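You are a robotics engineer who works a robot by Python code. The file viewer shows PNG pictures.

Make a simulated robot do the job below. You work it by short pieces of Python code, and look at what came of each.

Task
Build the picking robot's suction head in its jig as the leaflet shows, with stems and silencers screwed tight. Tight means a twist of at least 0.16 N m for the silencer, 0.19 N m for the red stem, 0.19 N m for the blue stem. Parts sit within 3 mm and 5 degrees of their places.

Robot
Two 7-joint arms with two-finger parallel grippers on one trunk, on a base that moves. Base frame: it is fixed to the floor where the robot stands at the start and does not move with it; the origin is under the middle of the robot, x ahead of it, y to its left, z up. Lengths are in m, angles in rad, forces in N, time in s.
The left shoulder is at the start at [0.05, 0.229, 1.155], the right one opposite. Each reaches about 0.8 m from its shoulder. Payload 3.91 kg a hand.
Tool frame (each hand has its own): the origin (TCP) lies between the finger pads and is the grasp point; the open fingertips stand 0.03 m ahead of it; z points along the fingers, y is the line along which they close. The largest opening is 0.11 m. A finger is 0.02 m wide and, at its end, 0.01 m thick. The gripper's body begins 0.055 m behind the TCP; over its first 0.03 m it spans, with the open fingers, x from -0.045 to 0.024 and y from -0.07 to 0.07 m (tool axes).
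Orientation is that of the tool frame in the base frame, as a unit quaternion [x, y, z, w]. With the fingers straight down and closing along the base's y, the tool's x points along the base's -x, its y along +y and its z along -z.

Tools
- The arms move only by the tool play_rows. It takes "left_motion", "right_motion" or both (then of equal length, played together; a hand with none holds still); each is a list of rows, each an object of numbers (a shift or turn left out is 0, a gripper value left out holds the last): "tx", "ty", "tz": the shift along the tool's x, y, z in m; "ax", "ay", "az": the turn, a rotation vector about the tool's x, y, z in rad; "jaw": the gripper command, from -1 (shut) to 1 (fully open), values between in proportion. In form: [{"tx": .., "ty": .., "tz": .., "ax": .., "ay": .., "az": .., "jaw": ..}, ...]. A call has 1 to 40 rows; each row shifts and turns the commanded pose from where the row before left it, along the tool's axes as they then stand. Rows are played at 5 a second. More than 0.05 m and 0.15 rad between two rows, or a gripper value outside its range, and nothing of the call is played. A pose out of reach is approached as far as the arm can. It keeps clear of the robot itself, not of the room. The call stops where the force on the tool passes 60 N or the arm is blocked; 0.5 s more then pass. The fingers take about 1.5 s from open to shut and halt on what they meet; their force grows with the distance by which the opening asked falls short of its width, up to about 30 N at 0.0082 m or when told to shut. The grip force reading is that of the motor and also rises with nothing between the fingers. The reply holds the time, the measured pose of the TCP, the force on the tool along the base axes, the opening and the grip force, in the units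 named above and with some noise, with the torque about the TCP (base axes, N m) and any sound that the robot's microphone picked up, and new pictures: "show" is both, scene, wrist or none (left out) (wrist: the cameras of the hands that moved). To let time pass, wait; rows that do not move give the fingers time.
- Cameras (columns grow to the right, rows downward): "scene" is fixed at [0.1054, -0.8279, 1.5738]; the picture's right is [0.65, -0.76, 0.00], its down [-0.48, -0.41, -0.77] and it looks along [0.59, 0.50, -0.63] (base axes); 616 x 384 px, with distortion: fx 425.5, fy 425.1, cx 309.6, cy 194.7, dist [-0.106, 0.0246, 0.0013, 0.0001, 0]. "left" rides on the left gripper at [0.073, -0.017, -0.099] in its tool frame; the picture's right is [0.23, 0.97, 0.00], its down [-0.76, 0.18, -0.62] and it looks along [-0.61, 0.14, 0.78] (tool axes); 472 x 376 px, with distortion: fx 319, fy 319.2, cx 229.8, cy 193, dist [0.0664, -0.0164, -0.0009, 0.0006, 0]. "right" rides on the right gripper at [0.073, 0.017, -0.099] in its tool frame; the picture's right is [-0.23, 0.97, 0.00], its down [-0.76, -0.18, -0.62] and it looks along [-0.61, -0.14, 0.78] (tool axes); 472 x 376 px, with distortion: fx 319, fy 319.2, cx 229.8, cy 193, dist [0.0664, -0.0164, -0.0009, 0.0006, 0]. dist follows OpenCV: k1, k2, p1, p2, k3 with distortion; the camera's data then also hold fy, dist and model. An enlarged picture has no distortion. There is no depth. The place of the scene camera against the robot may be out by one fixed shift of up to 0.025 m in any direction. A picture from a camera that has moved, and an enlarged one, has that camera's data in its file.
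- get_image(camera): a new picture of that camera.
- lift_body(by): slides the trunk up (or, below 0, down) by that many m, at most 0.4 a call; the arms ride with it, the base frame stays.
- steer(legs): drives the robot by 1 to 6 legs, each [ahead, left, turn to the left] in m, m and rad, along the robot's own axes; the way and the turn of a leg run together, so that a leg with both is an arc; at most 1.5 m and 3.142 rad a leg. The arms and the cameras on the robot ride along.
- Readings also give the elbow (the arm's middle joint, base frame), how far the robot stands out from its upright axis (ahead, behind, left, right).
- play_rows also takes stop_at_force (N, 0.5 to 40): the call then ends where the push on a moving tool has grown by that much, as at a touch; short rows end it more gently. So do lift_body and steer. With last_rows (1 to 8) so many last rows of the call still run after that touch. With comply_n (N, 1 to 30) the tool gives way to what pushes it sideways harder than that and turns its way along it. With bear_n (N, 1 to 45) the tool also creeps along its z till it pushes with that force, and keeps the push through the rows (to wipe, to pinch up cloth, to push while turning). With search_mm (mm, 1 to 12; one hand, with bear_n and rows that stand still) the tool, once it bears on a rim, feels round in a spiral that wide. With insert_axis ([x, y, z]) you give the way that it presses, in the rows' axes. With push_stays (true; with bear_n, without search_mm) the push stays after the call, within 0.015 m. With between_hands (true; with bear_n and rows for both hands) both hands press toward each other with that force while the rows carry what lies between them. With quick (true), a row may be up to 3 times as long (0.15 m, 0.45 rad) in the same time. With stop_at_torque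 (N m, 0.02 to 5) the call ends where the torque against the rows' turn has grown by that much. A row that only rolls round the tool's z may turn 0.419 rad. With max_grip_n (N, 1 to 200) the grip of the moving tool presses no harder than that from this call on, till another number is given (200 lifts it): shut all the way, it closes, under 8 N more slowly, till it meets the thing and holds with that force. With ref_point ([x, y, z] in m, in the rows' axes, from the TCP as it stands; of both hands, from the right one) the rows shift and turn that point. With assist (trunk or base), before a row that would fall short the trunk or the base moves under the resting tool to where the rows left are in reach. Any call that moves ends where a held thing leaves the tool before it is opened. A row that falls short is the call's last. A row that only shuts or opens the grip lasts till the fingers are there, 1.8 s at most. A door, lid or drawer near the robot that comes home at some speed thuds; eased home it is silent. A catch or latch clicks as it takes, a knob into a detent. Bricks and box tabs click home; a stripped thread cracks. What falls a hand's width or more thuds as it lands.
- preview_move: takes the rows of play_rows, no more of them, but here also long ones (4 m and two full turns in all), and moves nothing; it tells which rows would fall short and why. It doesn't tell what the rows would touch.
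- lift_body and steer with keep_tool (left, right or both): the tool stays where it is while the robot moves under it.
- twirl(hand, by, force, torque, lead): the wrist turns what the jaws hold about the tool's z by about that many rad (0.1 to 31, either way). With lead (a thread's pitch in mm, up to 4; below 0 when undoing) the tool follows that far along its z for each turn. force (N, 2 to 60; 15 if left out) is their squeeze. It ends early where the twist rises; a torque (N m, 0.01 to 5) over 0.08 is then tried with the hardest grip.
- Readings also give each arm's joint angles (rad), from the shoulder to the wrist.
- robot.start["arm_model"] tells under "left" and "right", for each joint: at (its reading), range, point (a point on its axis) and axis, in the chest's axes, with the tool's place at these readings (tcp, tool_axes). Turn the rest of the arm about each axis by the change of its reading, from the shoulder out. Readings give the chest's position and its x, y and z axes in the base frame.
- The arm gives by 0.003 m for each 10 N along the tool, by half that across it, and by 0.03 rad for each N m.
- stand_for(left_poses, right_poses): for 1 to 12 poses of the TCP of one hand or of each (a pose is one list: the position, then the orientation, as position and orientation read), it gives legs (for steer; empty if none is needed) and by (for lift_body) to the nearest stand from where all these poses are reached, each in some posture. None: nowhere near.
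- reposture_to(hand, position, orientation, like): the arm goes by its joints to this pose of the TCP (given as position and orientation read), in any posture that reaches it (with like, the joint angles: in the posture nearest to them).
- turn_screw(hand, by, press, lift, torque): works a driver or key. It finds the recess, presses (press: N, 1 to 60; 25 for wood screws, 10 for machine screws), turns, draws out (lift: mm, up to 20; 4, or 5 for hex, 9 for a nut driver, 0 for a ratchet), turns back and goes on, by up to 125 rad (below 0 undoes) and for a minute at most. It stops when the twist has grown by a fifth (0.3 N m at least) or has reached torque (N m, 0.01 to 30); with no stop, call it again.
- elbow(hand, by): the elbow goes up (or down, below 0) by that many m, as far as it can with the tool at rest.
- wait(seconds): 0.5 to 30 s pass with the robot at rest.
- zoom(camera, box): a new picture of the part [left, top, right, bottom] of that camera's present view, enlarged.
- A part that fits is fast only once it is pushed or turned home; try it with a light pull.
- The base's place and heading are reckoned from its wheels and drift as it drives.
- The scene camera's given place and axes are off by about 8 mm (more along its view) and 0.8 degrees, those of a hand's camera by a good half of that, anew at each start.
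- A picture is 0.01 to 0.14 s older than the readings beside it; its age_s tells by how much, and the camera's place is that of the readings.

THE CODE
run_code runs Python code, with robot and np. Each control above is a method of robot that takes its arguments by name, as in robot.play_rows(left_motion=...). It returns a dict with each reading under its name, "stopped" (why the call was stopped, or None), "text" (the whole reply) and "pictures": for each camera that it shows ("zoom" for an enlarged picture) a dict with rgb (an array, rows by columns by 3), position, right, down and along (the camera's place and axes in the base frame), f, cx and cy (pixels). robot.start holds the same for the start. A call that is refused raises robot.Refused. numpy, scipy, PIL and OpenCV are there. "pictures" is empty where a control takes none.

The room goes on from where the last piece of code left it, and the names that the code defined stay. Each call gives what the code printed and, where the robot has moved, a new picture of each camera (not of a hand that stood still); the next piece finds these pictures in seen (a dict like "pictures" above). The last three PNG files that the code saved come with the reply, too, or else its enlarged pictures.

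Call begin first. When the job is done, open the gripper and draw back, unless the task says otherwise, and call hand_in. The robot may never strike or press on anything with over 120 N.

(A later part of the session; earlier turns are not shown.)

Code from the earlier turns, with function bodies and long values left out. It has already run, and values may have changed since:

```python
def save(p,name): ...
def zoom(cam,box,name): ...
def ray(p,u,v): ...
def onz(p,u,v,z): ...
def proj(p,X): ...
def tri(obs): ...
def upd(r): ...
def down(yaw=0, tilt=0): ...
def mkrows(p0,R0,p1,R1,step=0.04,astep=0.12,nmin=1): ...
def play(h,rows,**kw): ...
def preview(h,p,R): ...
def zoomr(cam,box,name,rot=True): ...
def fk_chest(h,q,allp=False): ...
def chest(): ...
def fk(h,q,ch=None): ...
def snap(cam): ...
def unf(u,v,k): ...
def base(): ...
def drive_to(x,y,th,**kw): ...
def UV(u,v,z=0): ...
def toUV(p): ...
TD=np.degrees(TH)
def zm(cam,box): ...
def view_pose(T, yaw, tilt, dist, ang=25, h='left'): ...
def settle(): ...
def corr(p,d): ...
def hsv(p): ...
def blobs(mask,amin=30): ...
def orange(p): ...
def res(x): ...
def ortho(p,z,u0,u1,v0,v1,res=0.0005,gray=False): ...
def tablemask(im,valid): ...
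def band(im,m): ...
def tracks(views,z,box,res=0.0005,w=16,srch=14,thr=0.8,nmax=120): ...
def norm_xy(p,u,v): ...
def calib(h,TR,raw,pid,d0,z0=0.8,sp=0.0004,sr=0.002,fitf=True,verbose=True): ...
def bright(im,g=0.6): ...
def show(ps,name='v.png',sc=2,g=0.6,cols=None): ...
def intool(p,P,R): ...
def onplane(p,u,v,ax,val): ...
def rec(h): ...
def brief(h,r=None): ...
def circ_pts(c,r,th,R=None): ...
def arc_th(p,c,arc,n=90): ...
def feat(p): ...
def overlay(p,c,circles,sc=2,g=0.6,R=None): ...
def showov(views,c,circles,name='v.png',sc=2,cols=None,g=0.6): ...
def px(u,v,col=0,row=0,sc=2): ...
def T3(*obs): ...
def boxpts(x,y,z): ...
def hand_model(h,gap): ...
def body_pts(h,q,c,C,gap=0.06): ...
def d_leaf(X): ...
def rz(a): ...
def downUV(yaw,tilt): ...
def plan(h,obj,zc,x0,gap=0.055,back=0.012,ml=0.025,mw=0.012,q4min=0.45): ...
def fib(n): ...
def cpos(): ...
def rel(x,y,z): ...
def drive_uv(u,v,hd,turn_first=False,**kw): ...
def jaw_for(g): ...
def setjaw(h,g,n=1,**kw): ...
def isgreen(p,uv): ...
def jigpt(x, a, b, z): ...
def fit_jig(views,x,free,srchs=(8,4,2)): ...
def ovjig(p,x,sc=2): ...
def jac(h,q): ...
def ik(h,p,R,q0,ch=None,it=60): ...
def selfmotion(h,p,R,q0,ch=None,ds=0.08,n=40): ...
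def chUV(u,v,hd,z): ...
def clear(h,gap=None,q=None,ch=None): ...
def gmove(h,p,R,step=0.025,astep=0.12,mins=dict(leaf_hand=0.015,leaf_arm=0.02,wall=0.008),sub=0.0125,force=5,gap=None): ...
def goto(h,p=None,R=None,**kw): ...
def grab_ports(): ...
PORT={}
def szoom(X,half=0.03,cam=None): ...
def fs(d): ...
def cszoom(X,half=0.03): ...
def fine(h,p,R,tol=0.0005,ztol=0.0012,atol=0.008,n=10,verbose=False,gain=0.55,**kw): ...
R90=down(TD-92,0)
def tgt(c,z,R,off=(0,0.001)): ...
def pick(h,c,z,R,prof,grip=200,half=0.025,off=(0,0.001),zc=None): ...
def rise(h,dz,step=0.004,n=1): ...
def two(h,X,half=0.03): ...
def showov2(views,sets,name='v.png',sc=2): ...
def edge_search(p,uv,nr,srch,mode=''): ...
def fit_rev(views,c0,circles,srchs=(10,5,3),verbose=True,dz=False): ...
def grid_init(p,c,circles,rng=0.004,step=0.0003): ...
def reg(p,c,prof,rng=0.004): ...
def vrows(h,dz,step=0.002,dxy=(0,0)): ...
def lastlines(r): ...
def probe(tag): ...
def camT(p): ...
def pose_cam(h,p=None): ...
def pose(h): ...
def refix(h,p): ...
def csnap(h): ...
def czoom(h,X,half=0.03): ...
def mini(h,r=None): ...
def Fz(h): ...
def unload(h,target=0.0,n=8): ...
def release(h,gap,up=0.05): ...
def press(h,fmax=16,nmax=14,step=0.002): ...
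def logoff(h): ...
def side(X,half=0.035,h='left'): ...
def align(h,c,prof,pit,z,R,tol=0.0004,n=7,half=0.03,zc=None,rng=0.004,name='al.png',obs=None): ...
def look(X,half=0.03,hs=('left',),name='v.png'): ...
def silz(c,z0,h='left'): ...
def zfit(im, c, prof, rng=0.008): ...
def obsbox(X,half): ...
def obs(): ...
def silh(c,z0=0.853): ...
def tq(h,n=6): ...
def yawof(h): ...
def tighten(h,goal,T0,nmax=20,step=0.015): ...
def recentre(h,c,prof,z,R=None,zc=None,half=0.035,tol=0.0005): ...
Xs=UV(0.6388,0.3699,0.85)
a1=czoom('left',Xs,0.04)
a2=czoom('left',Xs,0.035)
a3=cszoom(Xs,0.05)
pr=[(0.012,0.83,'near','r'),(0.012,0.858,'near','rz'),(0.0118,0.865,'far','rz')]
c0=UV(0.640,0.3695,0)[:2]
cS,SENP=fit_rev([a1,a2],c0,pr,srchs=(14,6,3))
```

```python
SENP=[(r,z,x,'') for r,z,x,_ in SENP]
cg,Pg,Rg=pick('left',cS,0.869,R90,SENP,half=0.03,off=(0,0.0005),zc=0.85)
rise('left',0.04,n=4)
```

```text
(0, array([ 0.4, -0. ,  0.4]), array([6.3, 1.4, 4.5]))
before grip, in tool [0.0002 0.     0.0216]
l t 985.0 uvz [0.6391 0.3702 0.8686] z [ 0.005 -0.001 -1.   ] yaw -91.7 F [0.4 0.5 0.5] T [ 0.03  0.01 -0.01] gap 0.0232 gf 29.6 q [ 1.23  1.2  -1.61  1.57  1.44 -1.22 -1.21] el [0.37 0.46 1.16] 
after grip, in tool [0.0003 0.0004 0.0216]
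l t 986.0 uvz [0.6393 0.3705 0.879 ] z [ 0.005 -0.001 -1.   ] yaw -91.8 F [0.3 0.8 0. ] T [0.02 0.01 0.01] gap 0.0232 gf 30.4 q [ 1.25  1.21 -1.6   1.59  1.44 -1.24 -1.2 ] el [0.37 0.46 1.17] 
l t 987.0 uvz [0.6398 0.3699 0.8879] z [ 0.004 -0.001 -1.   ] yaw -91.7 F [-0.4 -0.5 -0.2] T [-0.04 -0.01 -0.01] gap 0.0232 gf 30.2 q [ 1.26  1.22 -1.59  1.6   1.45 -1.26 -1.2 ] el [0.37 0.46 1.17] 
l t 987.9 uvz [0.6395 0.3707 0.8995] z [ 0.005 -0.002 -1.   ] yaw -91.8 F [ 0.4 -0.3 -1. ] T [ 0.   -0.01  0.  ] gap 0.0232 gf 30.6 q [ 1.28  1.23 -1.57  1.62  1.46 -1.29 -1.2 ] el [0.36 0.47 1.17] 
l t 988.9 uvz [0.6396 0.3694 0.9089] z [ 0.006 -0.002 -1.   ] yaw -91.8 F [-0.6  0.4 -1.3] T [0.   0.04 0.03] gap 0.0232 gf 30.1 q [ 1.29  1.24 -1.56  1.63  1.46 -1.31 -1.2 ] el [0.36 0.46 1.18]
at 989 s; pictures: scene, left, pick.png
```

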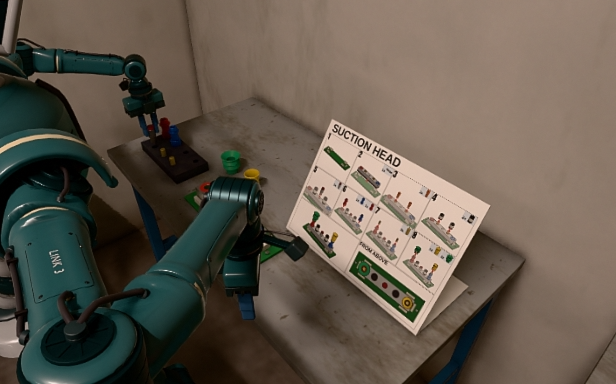

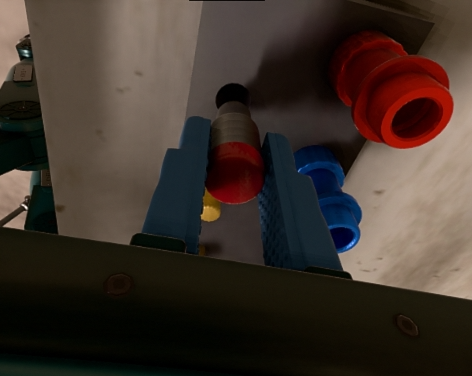

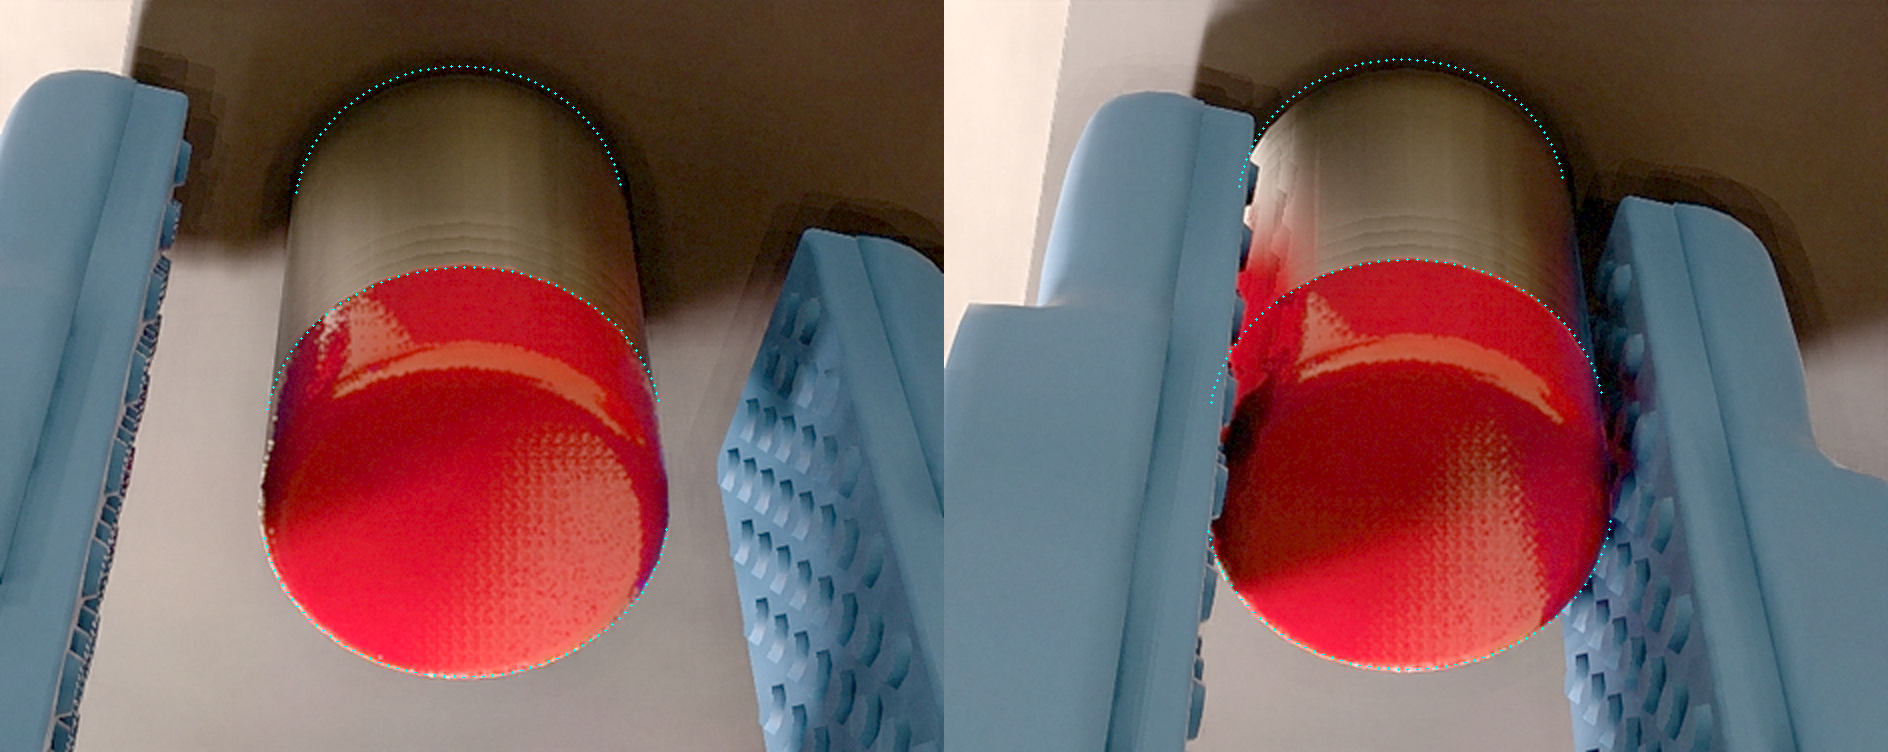

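```python
P,R=pose('left'); dz=P[2]-Pg[2]
cc=(P+R.apply(Rg.inv().apply(np.r_[cg,0.83]-Pg)))
b1=czoom('left',cc,0.03); b2=cszoom(cc,0.05)
pp=[(r,z+dz,a,f) for r,z,a,f in SENP]+[(0.009,0.83+dz-0.022,'near','')]
showov2([b1,b2],[(cc,pp)],'s1.png')
T=np.r_[PORT[2],0.865]
for yaw in (40,55,70):
    p,Rv=view_pose(T,TD+yaw,-28,0.21,ang=28,h='right'); print(yaw,toUV(p),toUV(Rv.apply([0,0,1])), 'cam',toUV(p+Rv.apply([0.073,0.017,-0.099])))
    p0,R0=pose('right'); print(robot.preview_move(right_motion=mkrows(p0,R0,p,Rv,0.04,0.12))['text'][:400])
```

```text
40 [ 0.5883 -0.1096  0.9291] [ 0.3596  0.3018 -0.8829] cam [ 0.4924 -0.1679  0.9822]
right hand would fall short: row 15 (row 15: joint 5, 7 at its end (1 is at the shoulder); short by 0.008 m and 0.035 rad; another posture of the arm reaches the last pose; with assist the robot looks for a place from which the rows are in reach)
55 [ 0.6012 -0.1198  0.9291] [ 0.2693  0.3846 -0.8829] cam [ 0.5236 -0.201   0.9822]
every row is in reach
70 [ 0.6163 -0.1264  0.9291] [ 0.1606  0.4412 -0.8829] cam [ 0.5624 -0.2248  0.9822]
every row is in reach
at 989 s; pictures: scene, s1.png
```

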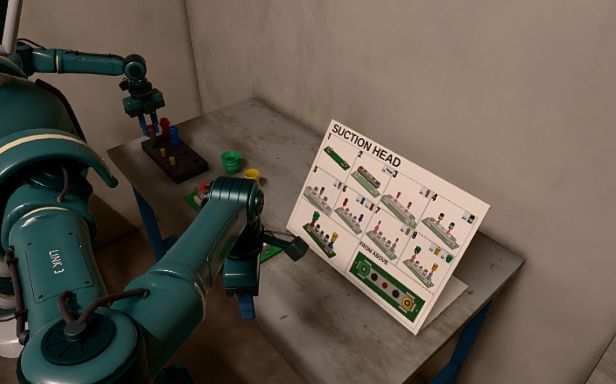

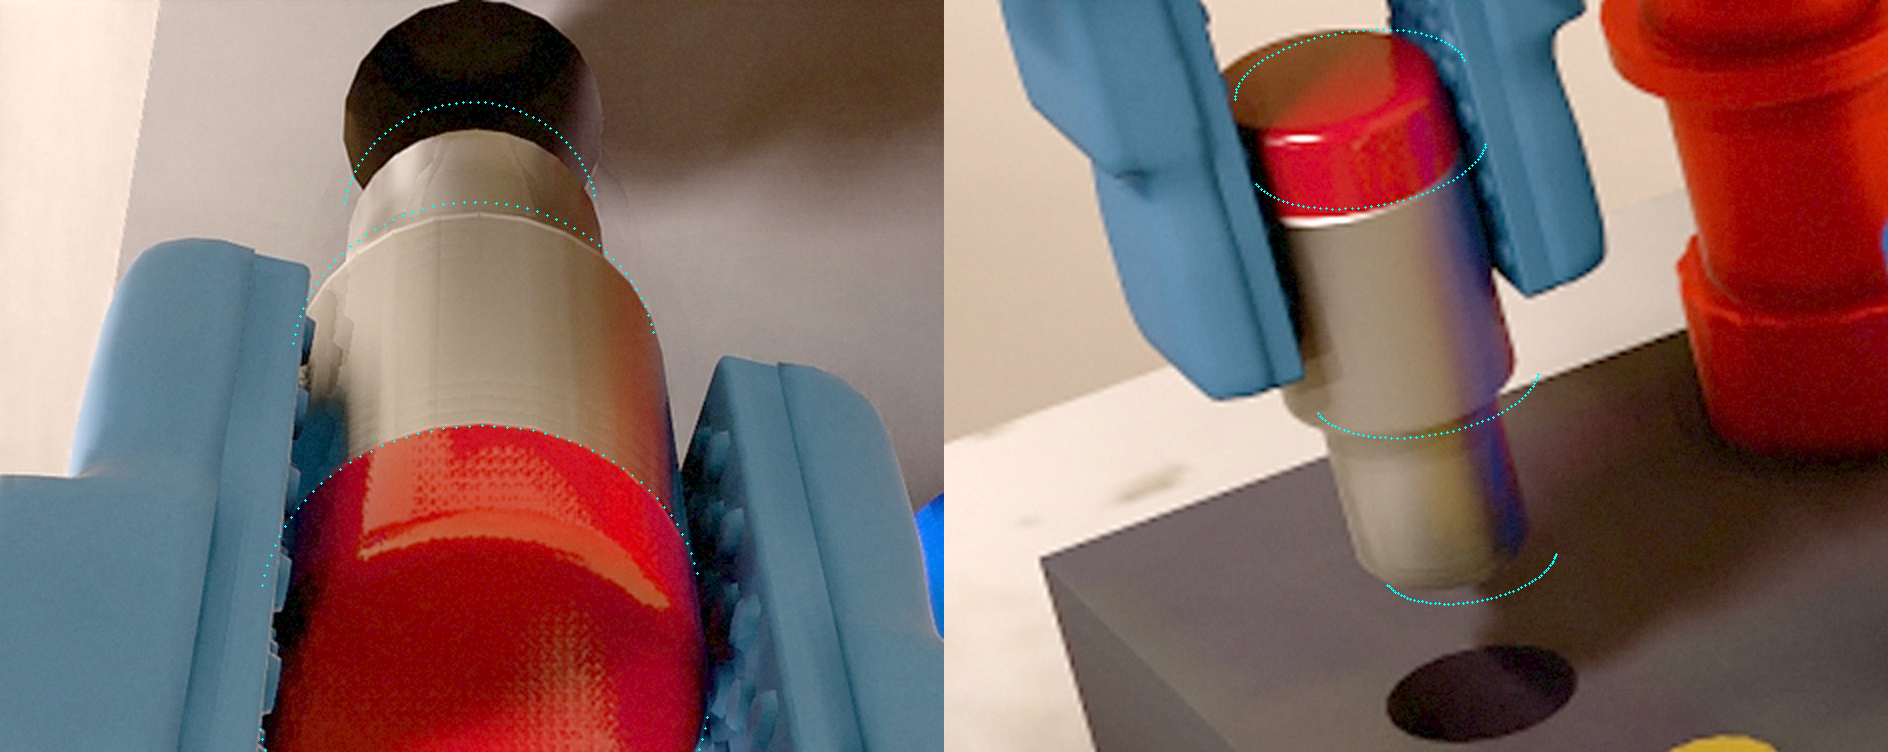

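```python
pitS=Rg.inv().apply(np.r_[cg,0.81]-Pg); print('tip in tool',pitS)
rise('left',0.08,step=0.01)
p,Rv=view_pose(T,TD+52,-33,0.29,ang=28,h='right'); print(toUV(p))
p0,R0=pose('right'); pm=p+UV(-0.03,-0.04,0.04)
print(robot.preview_move(right_motion=mkrows(p0,R0,pm,Rv,0.04,0.12)+mkrows(pm,Rv,p,Rv,0.02,0.12))['text'][:400])
```

```text
tip in tool [0.0004 0.0002 0.0586]
l t 992.5 uvz [0.6395 0.3699 0.989 ] z [ 0.006 -0.002 -1.   ] yaw -91.7 F [-0.  -0.5 -0.2] T [-0.01 -0.01  0.01] gap 0.0232 gf 29.9 q [ 1.41  1.28 -1.46  1.69  1.52 -1.52 -1.19] el [0.36 0.47 1.19] 
[ 0.5483 -0.1744  0.9621]
right hand would fall short: row 11, 12, 13, 14 (row 11: joint 4 at its end (1 is at the shoulder); short by 0.008 m and 0.052 rad; another posture of the arm reaches the last pose; with assist the robot looks for a place from which the rows are in reach)
at 993 s; pictures: scene, left
```

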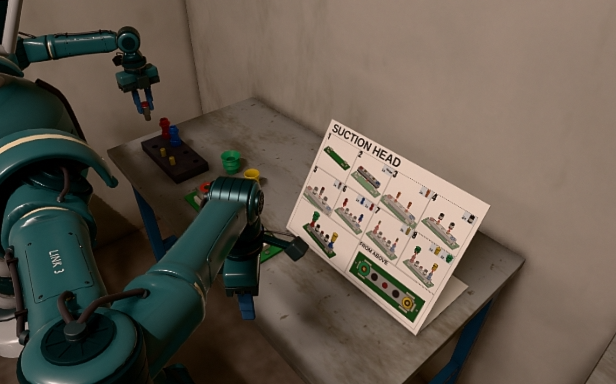

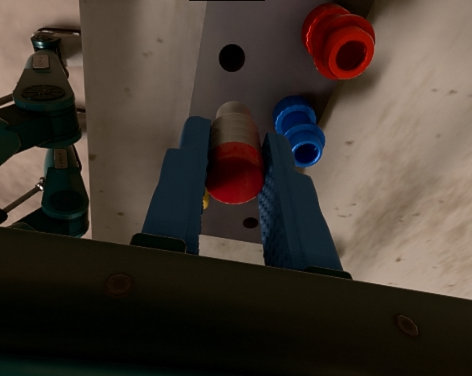

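```python
p0,R0=pose('right')
for yaw,tl in ((52,-33),(56,-30),(60,-30),(60,-25)):
    p,Rv=view_pose(T,TD+yaw,tl,0.28,ang=28,h='right'); pm=UV(0.55,-0.25,0.98); Rm=down(TD+100,-10)
    print(yaw,tl,toUV(p),robot.preview_move(right_motion=mkrows(p0,R0,pm,Rm,0.04,0.12)+mkrows(pm,Rm,p,Rv,0.02,0.12))['text'][:300])
```

```text
52 -33 [ 0.5542 -0.1679  0.9572] every row is in reach
56 -30 [ 0.5643 -0.169   0.9639] every row is in reach
60 -30 [ 0.5717 -0.1736  0.9639] every row is in reach
60 -25 [ 0.5762 -0.1657  0.9743] every row is in reach
at 993 s; pictures: scene
```

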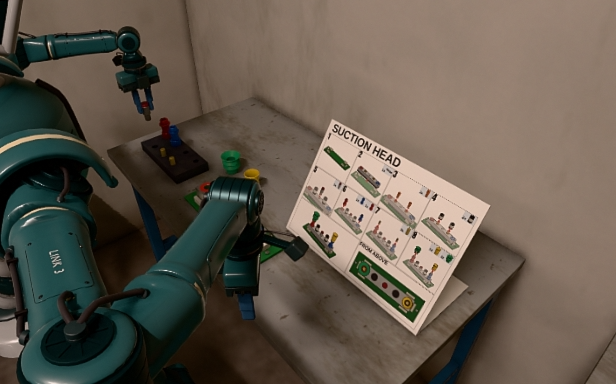

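```python
p,Rv=view_pose(T,TD+52,-33,0.29,ang=28,h='right')
goto('right',pm,Rm,step=0.04,jaw=jaw_for(0.08)); goto('right',p,Rv,step=0.02)
print(clear('right'))
goto('left',UV(0.634,0.10,1.0),R90,step=0.03)
goto('left',np.r_[PORT[2],0.985],R90,step=0.02,stop_at_force=8)
goto('left',np.r_[PORT[2],0.945],R90,step=0.01,stop_at_force=5); settle()
X=np.r_[PORT[2],0.86]
b1=czoom('left',X,0.035); b2=czoom('right',X,0.045)
H2=[(0.0093,0.85,'all','')]
showov2([b1,b2],[(PORT[2],H2)],'s1.png')
```

```text
r t 994.3 uvz [ 0.5503 -0.2505  0.9788] z [-0.027  0.169 -0.985] yaw 99.8 F [0.  0.4 0.2] T [-0.01  0.03 -0.01] gap 0.0797 gf 0.1 q [ 1.02  1.05 -1.1   2.22 -1.69  1.57  2.51] el [ 0.4  -0.54  1.13] 
r t 996.6 uvz [ 0.5476 -0.1745  0.9637] z [ 0.331  0.43  -0.84 ] yaw 52.1 F [-0.4  1.1  0.1] T [0.01 0.   0.01] gap 0.0797 gf 0.0 q [ 0.12  0.42 -0.3   2.44 -2.42  1.76  3.02] el [ 0.31 -0.4   0.93] 
{'leaf_hand': 0.167, 'leaf_arm': 0.317, 'wall': 0.489, 'low': 0.058}
l t 998.8 uvz [0.6344 0.1012 0.999 ] z [-0.007  0.003 -1.   ] yaw -91.7 F [ 0.6 -0.2 -0.2] T [ 0.01 -0.04 -0.02] gap 0.0232 gf 29.9 q [ 1.49  0.71 -1.53  1.87  1.51 -1.58 -0.45] el [0.5  0.37 1.19] 
l t 1005.9 uvz [ 0.6317 -0.0674  0.9867] z [-0.001 -0.002 -1.   ] yaw -92.2 F [-0.5 -0.5 -0.6] T [ 0.03  0.   -0.02] gap 0.0232 gf 30.7 q [ 1.45  0.2  -1.53  1.59  1.46 -1.59 -0.23] el [0.55 0.23 1.17] 
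l t 1008.0 uvz [ 0.6338 -0.0646  0.9445] z [ 0.001  0.004 -1.   ] yaw -92.1 F [ 0.5 -0.9  0.7] T [0.01 0.   0.02] gap 0.0232 gf 30.3 q [ 1.4   0.2  -1.6   1.56  1.41 -1.51 -0.24] el [0.55 0.22 1.15]
at 1009 s; pictures: scene, right, left, s1.png
```

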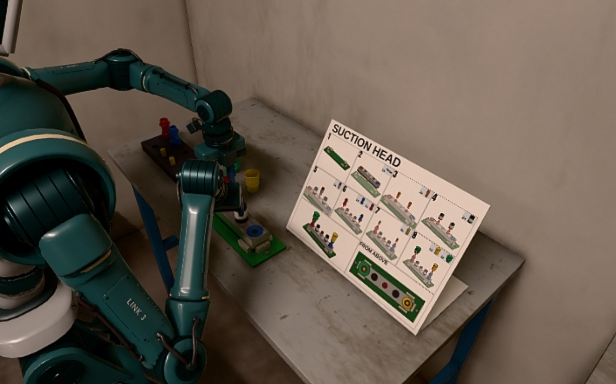

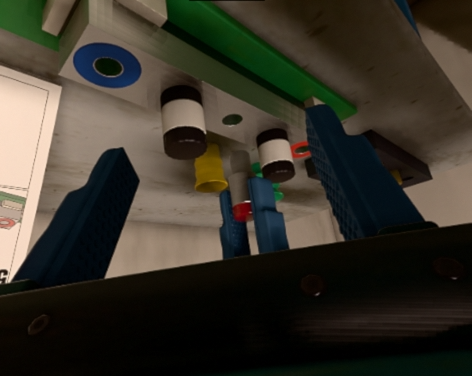

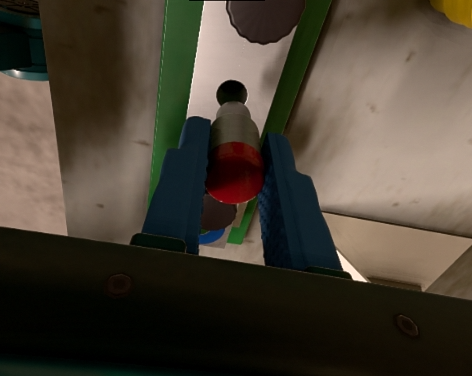

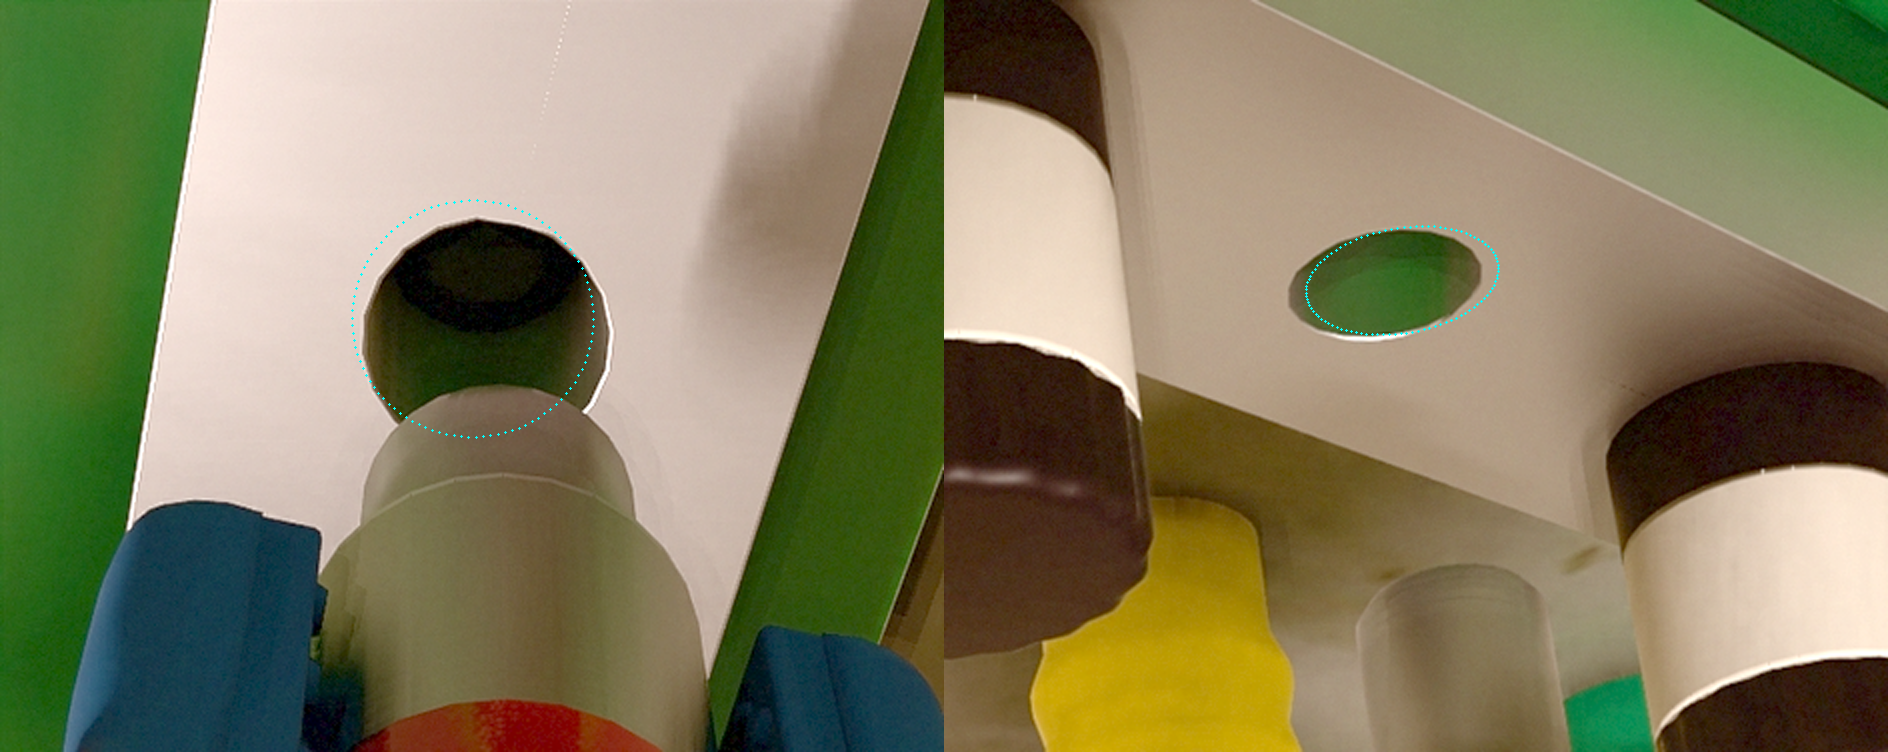

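```python
c2,H2=fit_rev([b1],grid_init(b1,PORT[2],[(0.0094,0.85,(-110,110),'')]),[(0.0094,0.85,(-110,110),'r')],srchs=(4,3))
H2=[(H2[0][0],0.85,(-110,110),'')]
c2,e=align('left',c2,H2,pitS,0.93,R90,obs='right',n=4)
H2b=[(H2[0][0],0.85,(-80,80),'')]
c2,e=align('left',c2,H2b,pitS,0.917,R90,obs='right',n=4,rng=0.0015)
```

```text
axis uv [ 0.635  -0.0673] circles [(0.0095, 0.85)] med res 0.20
  port [ 0.6348 -0.0676] res 0.36 err mm [  0.4  -3.3 -14.5] mrad [ 3. -5. -2.]
  port [ 0.6348 -0.0674] res 0.27 err mm [-0.1  0.3 -0.8] mrad [ 3. -5. -2.]
  port [ 0.6355 -0.0672] res 0.33 err mm [ -0.1   0.1 -14.4] mrad [ 4. -5. -2.]
  port [ 0.635  -0.0676] res 0.27 err mm [-0.9  0.2 -4.3] mrad [ 3.  7. -1.]
  port [ 0.6354 -0.0677] res 0.33 err mm [-0.7  0.1 -1.4] mrad [-3.  2. -3.]
  port [ 0.6347 -0.0673] res 0.24 err mm [0.7 0.2 0. ] mrad [-4.  1. -2.]
  port [ 0.6351 -0.0673] res 0.28 err mm [-0.1 -0.5  0.3] mrad [-4.  2. -2.]
at 1016 s; pictures: scene, left, al.png
```

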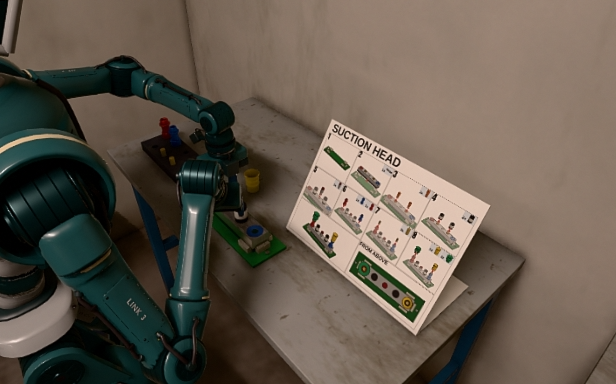

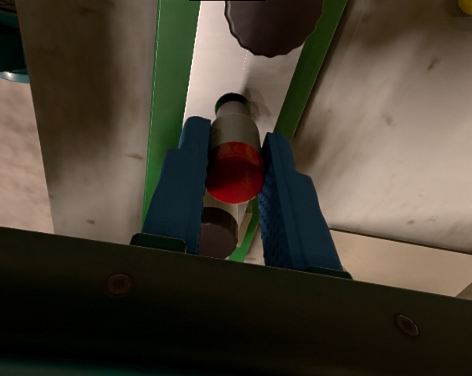

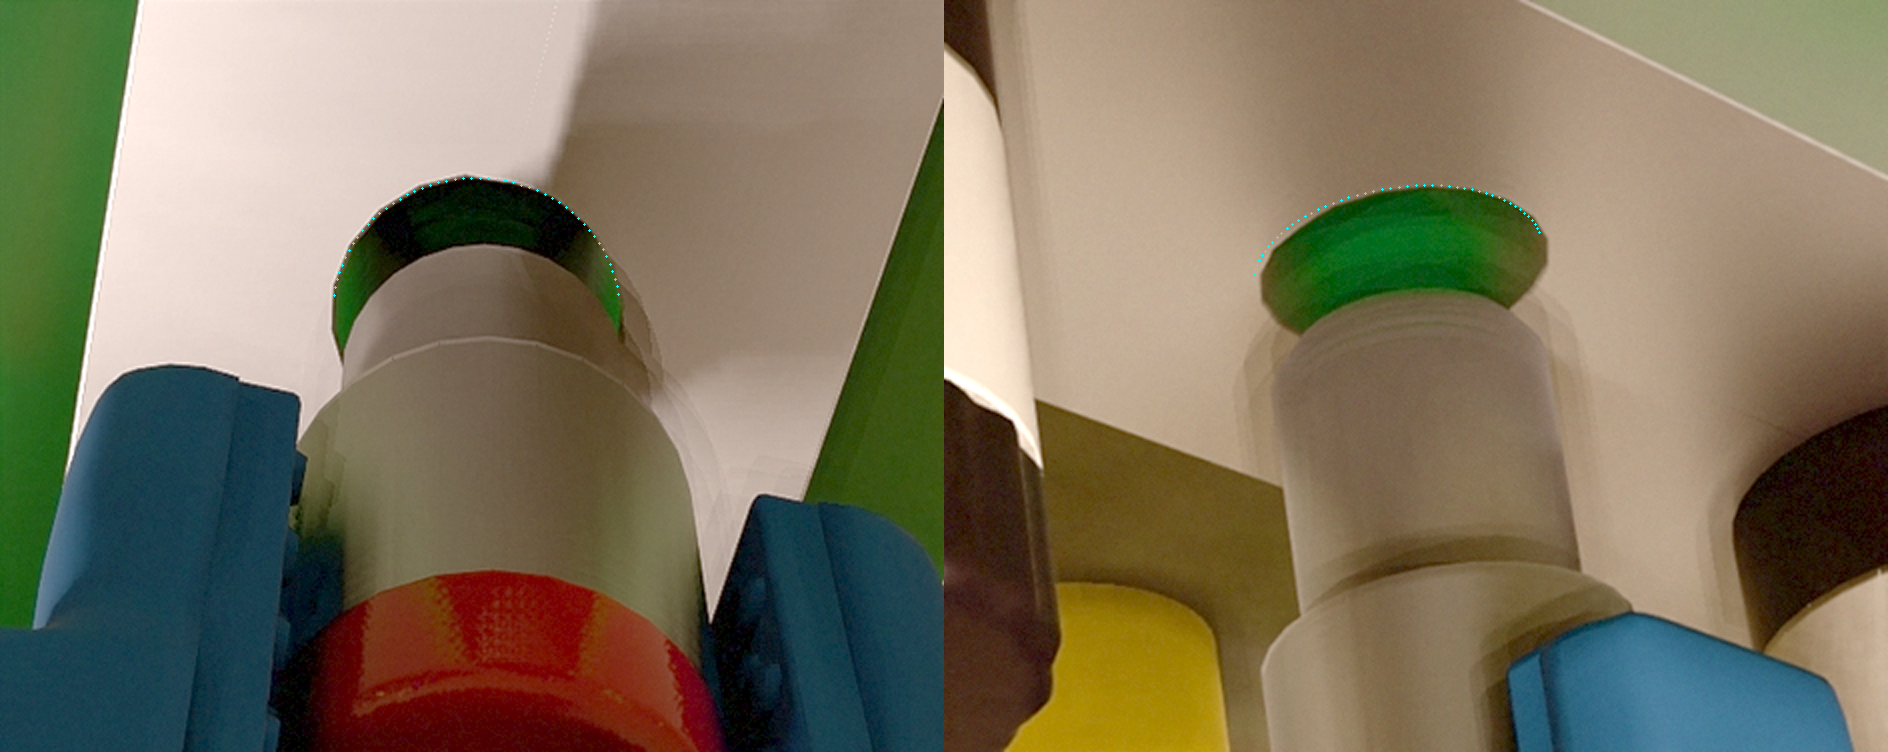

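```python
r=play('left',vrows('left',0.031,0.001),stop_at_force=6); mini('left',r); settle(); mini('left')
X=np.r_[c2,0.858]
show([czoom('left',X,0.03),czoom('right',X,0.03)],'s1.png')
```

```text
uvz [ 0.6345 -0.0661  0.8889] F [-1.9  2.   0.7] T [ 0.03 -0.05 -0.01] gap 0.0232 heard: snap | stopped in row 32 (left hand): the force on the tool changed by as much as was asked; the commanded pose now lies on the row's line, as far along as the tool got
   uvz [ 0.6345 -0.0661  0.8888] F [-2.2  1.9  0.8] T [-0.03 -0.09 -0.02] gap 0.0232
at 1023 s; pictures: scene, left, s1.png
```

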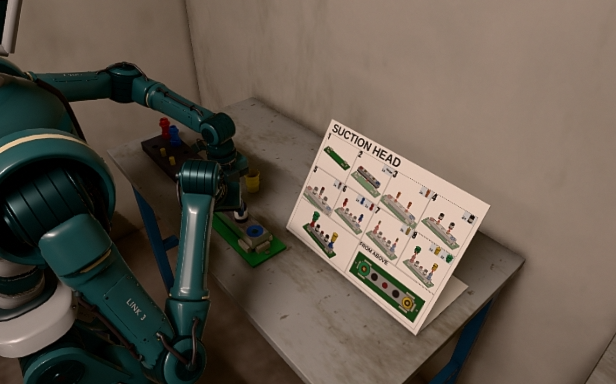

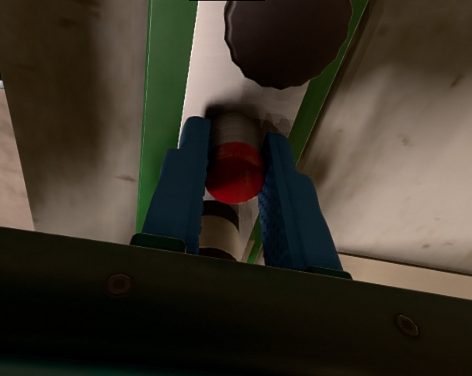

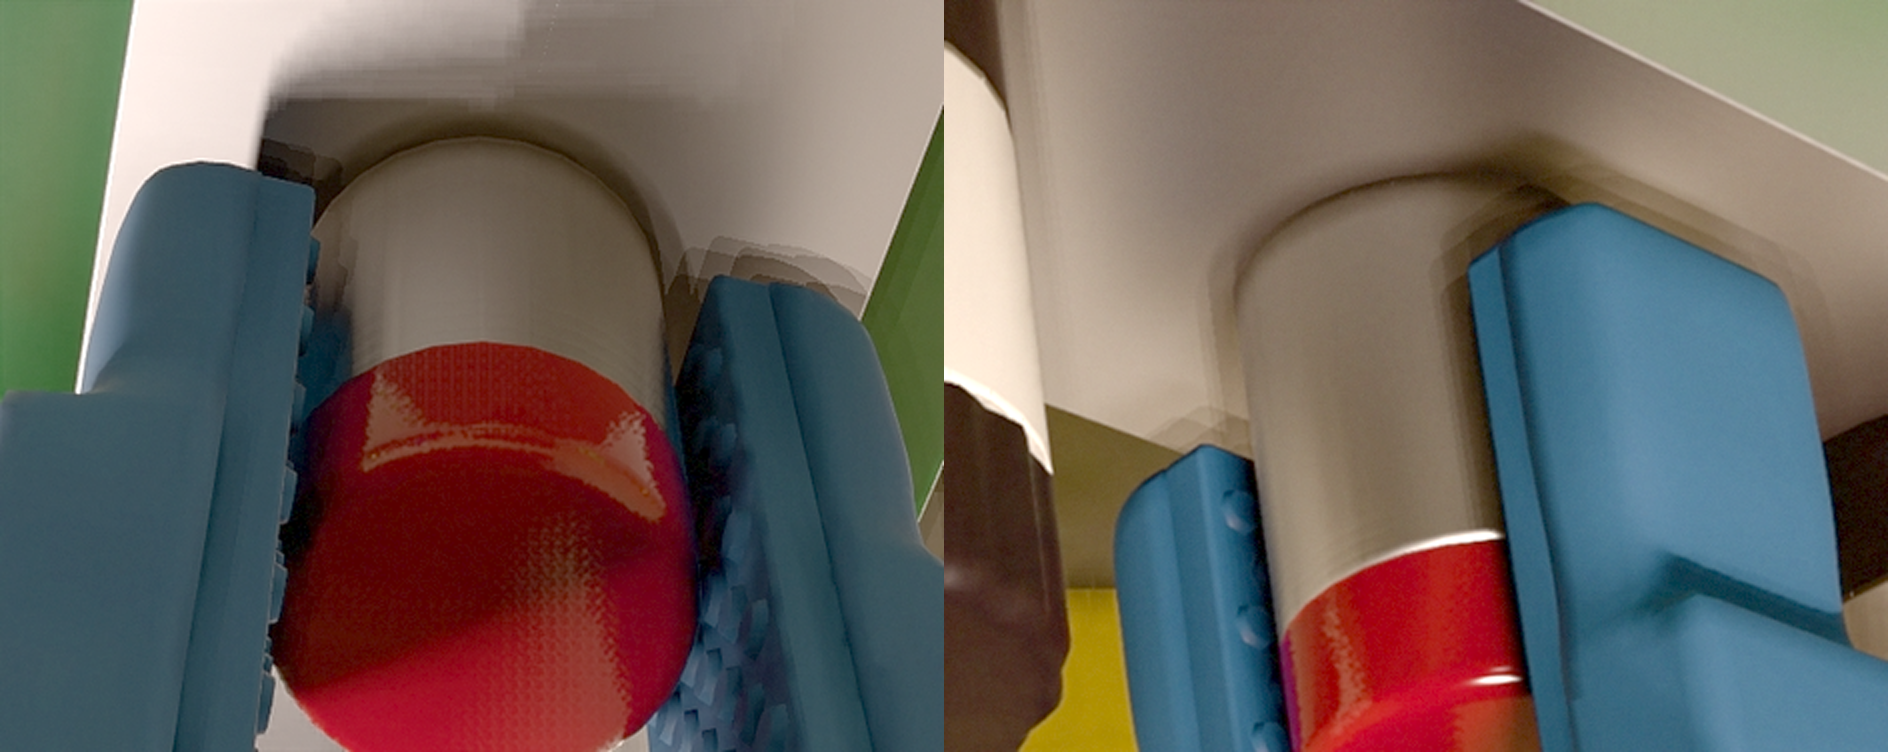

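```python
press('left',10,nmax=4)
unload('left',0); unload('left',-3.5,n=3); unload('left',0)
release('left',0.04,0.075)
X=np.r_[c2,0.868]
show([czoom('left',X,0.04),czoom('right',X,0.06)],'s1.png')
```

```text
uvz [ 0.6344 -0.0665  0.8891] F [-2.4  3.3  4.4] T [ 0.   -0.07  0.  ] gap 0.0232 
   uvz [ 0.6346 -0.0676  0.8891] F [-4.8  3.6  9.1] T [ 0.04 -0.01  0.01] gap 0.0232 
   uvz [ 0.6345 -0.0677  0.8892] F [-2.6  5.1 13.5] T [ 0.07  0.02 -0.04] gap 0.0232 
   uvz [ 0.6336 -0.0675  0.8883] F [-1.9  2.   0.1] T [ 0.02 -0.07  0.01] gap 0.0232 
   uvz [ 0.6338 -0.0679  0.8887] F [-2.2  1.9 -4. ] T [-0.01 -0.12 -0.01] gap 0.0232 
   uvz [ 0.6339 -0.0684  0.8889] F [-4.   2.5  0. ] T [-0.02 -0.1  -0.02] gap 0.0232 
   uvz [ 0.6345 -0.0691  0.8887] F [-0.4  0.5  0.8] T [-0.01  0.03 -0.02] gap 0.0401
at 1040 s; pictures: scene, left, s1.png
```

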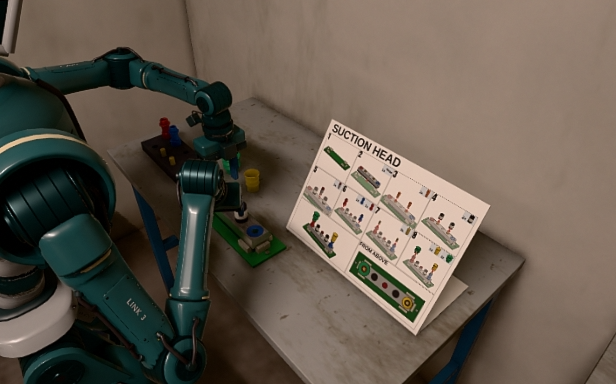

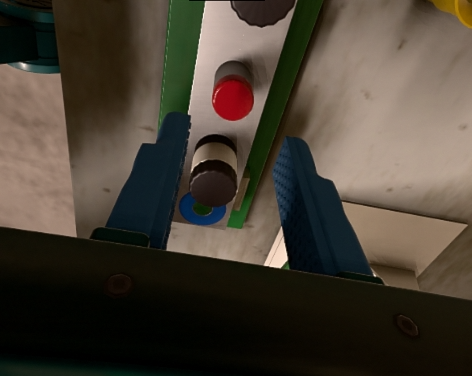

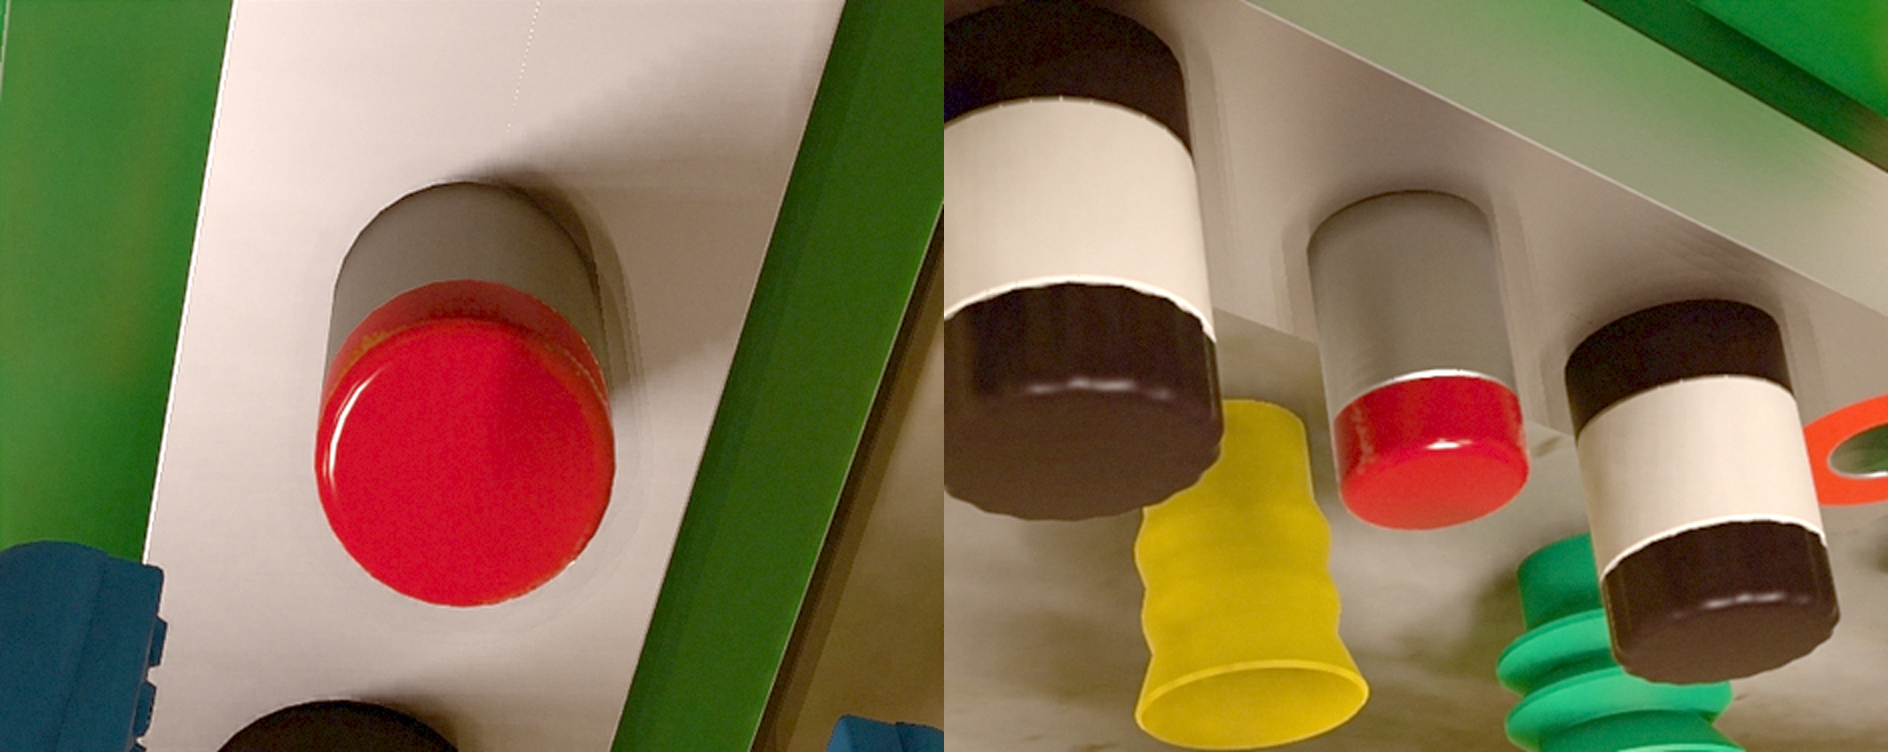

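```python
goto('left',UV(0.65,0.10,1.0),R90,step=0.03,jaw=jaw_for(0.055))
goto('left',UV(0.699,0.30,1.0),R90,step=0.03)
Xr=UV(0.700,0.4021,0.862); Xb=UV(0.6976,0.3369,0.862)
goto('left',UV(0.699,0.337,0.96),R90,step=0.02); settle()
vb=[czoom('left',Xb,0.045)]; vr=[]
goto('left',UV(0.700,0.402,0.96),R90,step=0.02); settle()
vb.append(czoom('left',Xb,0.045)); vr.append(czoom('left',Xr,0.045))
goto('left',UV(0.700,0.467,0.96),R90,step=0.02); settle()
vr.append(czoom('left',Xr,0.045))
sr=cszoom(Xr,0.07); sb=cszoom(Xb,0.07)
show(vb+vr,'s1.png',cols=2); show([sb],'s2.png')
```

```text
l t 1041.7 uvz [0.6496 0.0997 1.0015] z [ 0.    -0.003 -1.   ] yaw -92.1 F [ 0.6  0.5 -1.1] T [0.02 0.   0.  ] gap 0.0552 gf 0.1 q [ 1.48  0.69 -1.51  1.81  1.5  -1.59 -0.5 ] el [0.5  0.36 1.18] 
l t 1043.6 uvz [0.6976 0.2999 0.9998] z [-0.002 -0.002 -1.   ] yaw -92.1 F [0.6 0.8 0.3] T [ 0.02 -0.01 -0.01] gap 0.0552 gf 0.1 q [ 1.46  1.01 -1.48  1.54  1.52 -1.57 -1.09] el [0.43 0.43 1.19] 
l t 1044.6 uvz [0.6997 0.3388 0.9612] z [ 0.004  0.006 -1.   ] yaw -92.0 F [-0.6 -0.4  0.4] T [ 0.   -0.01  0.01] gap 0.0552 gf 0.0 q [ 1.39  1.05 -1.49  1.46  1.48 -1.48 -1.2 ] el [0.42 0.44 1.18] 
l t 1046.3 uvz [0.7008 0.4016 0.96  ] z [-0.005 -0.006 -1.   ] yaw -92.1 F [-0.1  0.5 -0.3] T [ 0.01 -0.05 -0.02] gap 0.0552 gf 0.1 q [ 1.41  1.1  -1.52  1.31  1.53 -1.47 -1.4 ] el [0.4  0.44 1.18] 
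l t 1048.0 uvz [0.6998 0.468  0.9612] z [ 0.002 -0.001 -1.   ] yaw -91.6 F [ 0.7 -0.1  0.5] T [-0.03  0.04 -0.02] gap 0.0552 gf 0.2 q [ 1.4   1.11 -1.49  1.12  1.54 -1.47 -1.6 ] el [0.4  0.45 1.18]
at 1048 s; pictures: scene, left, s1.png, s2.png
```

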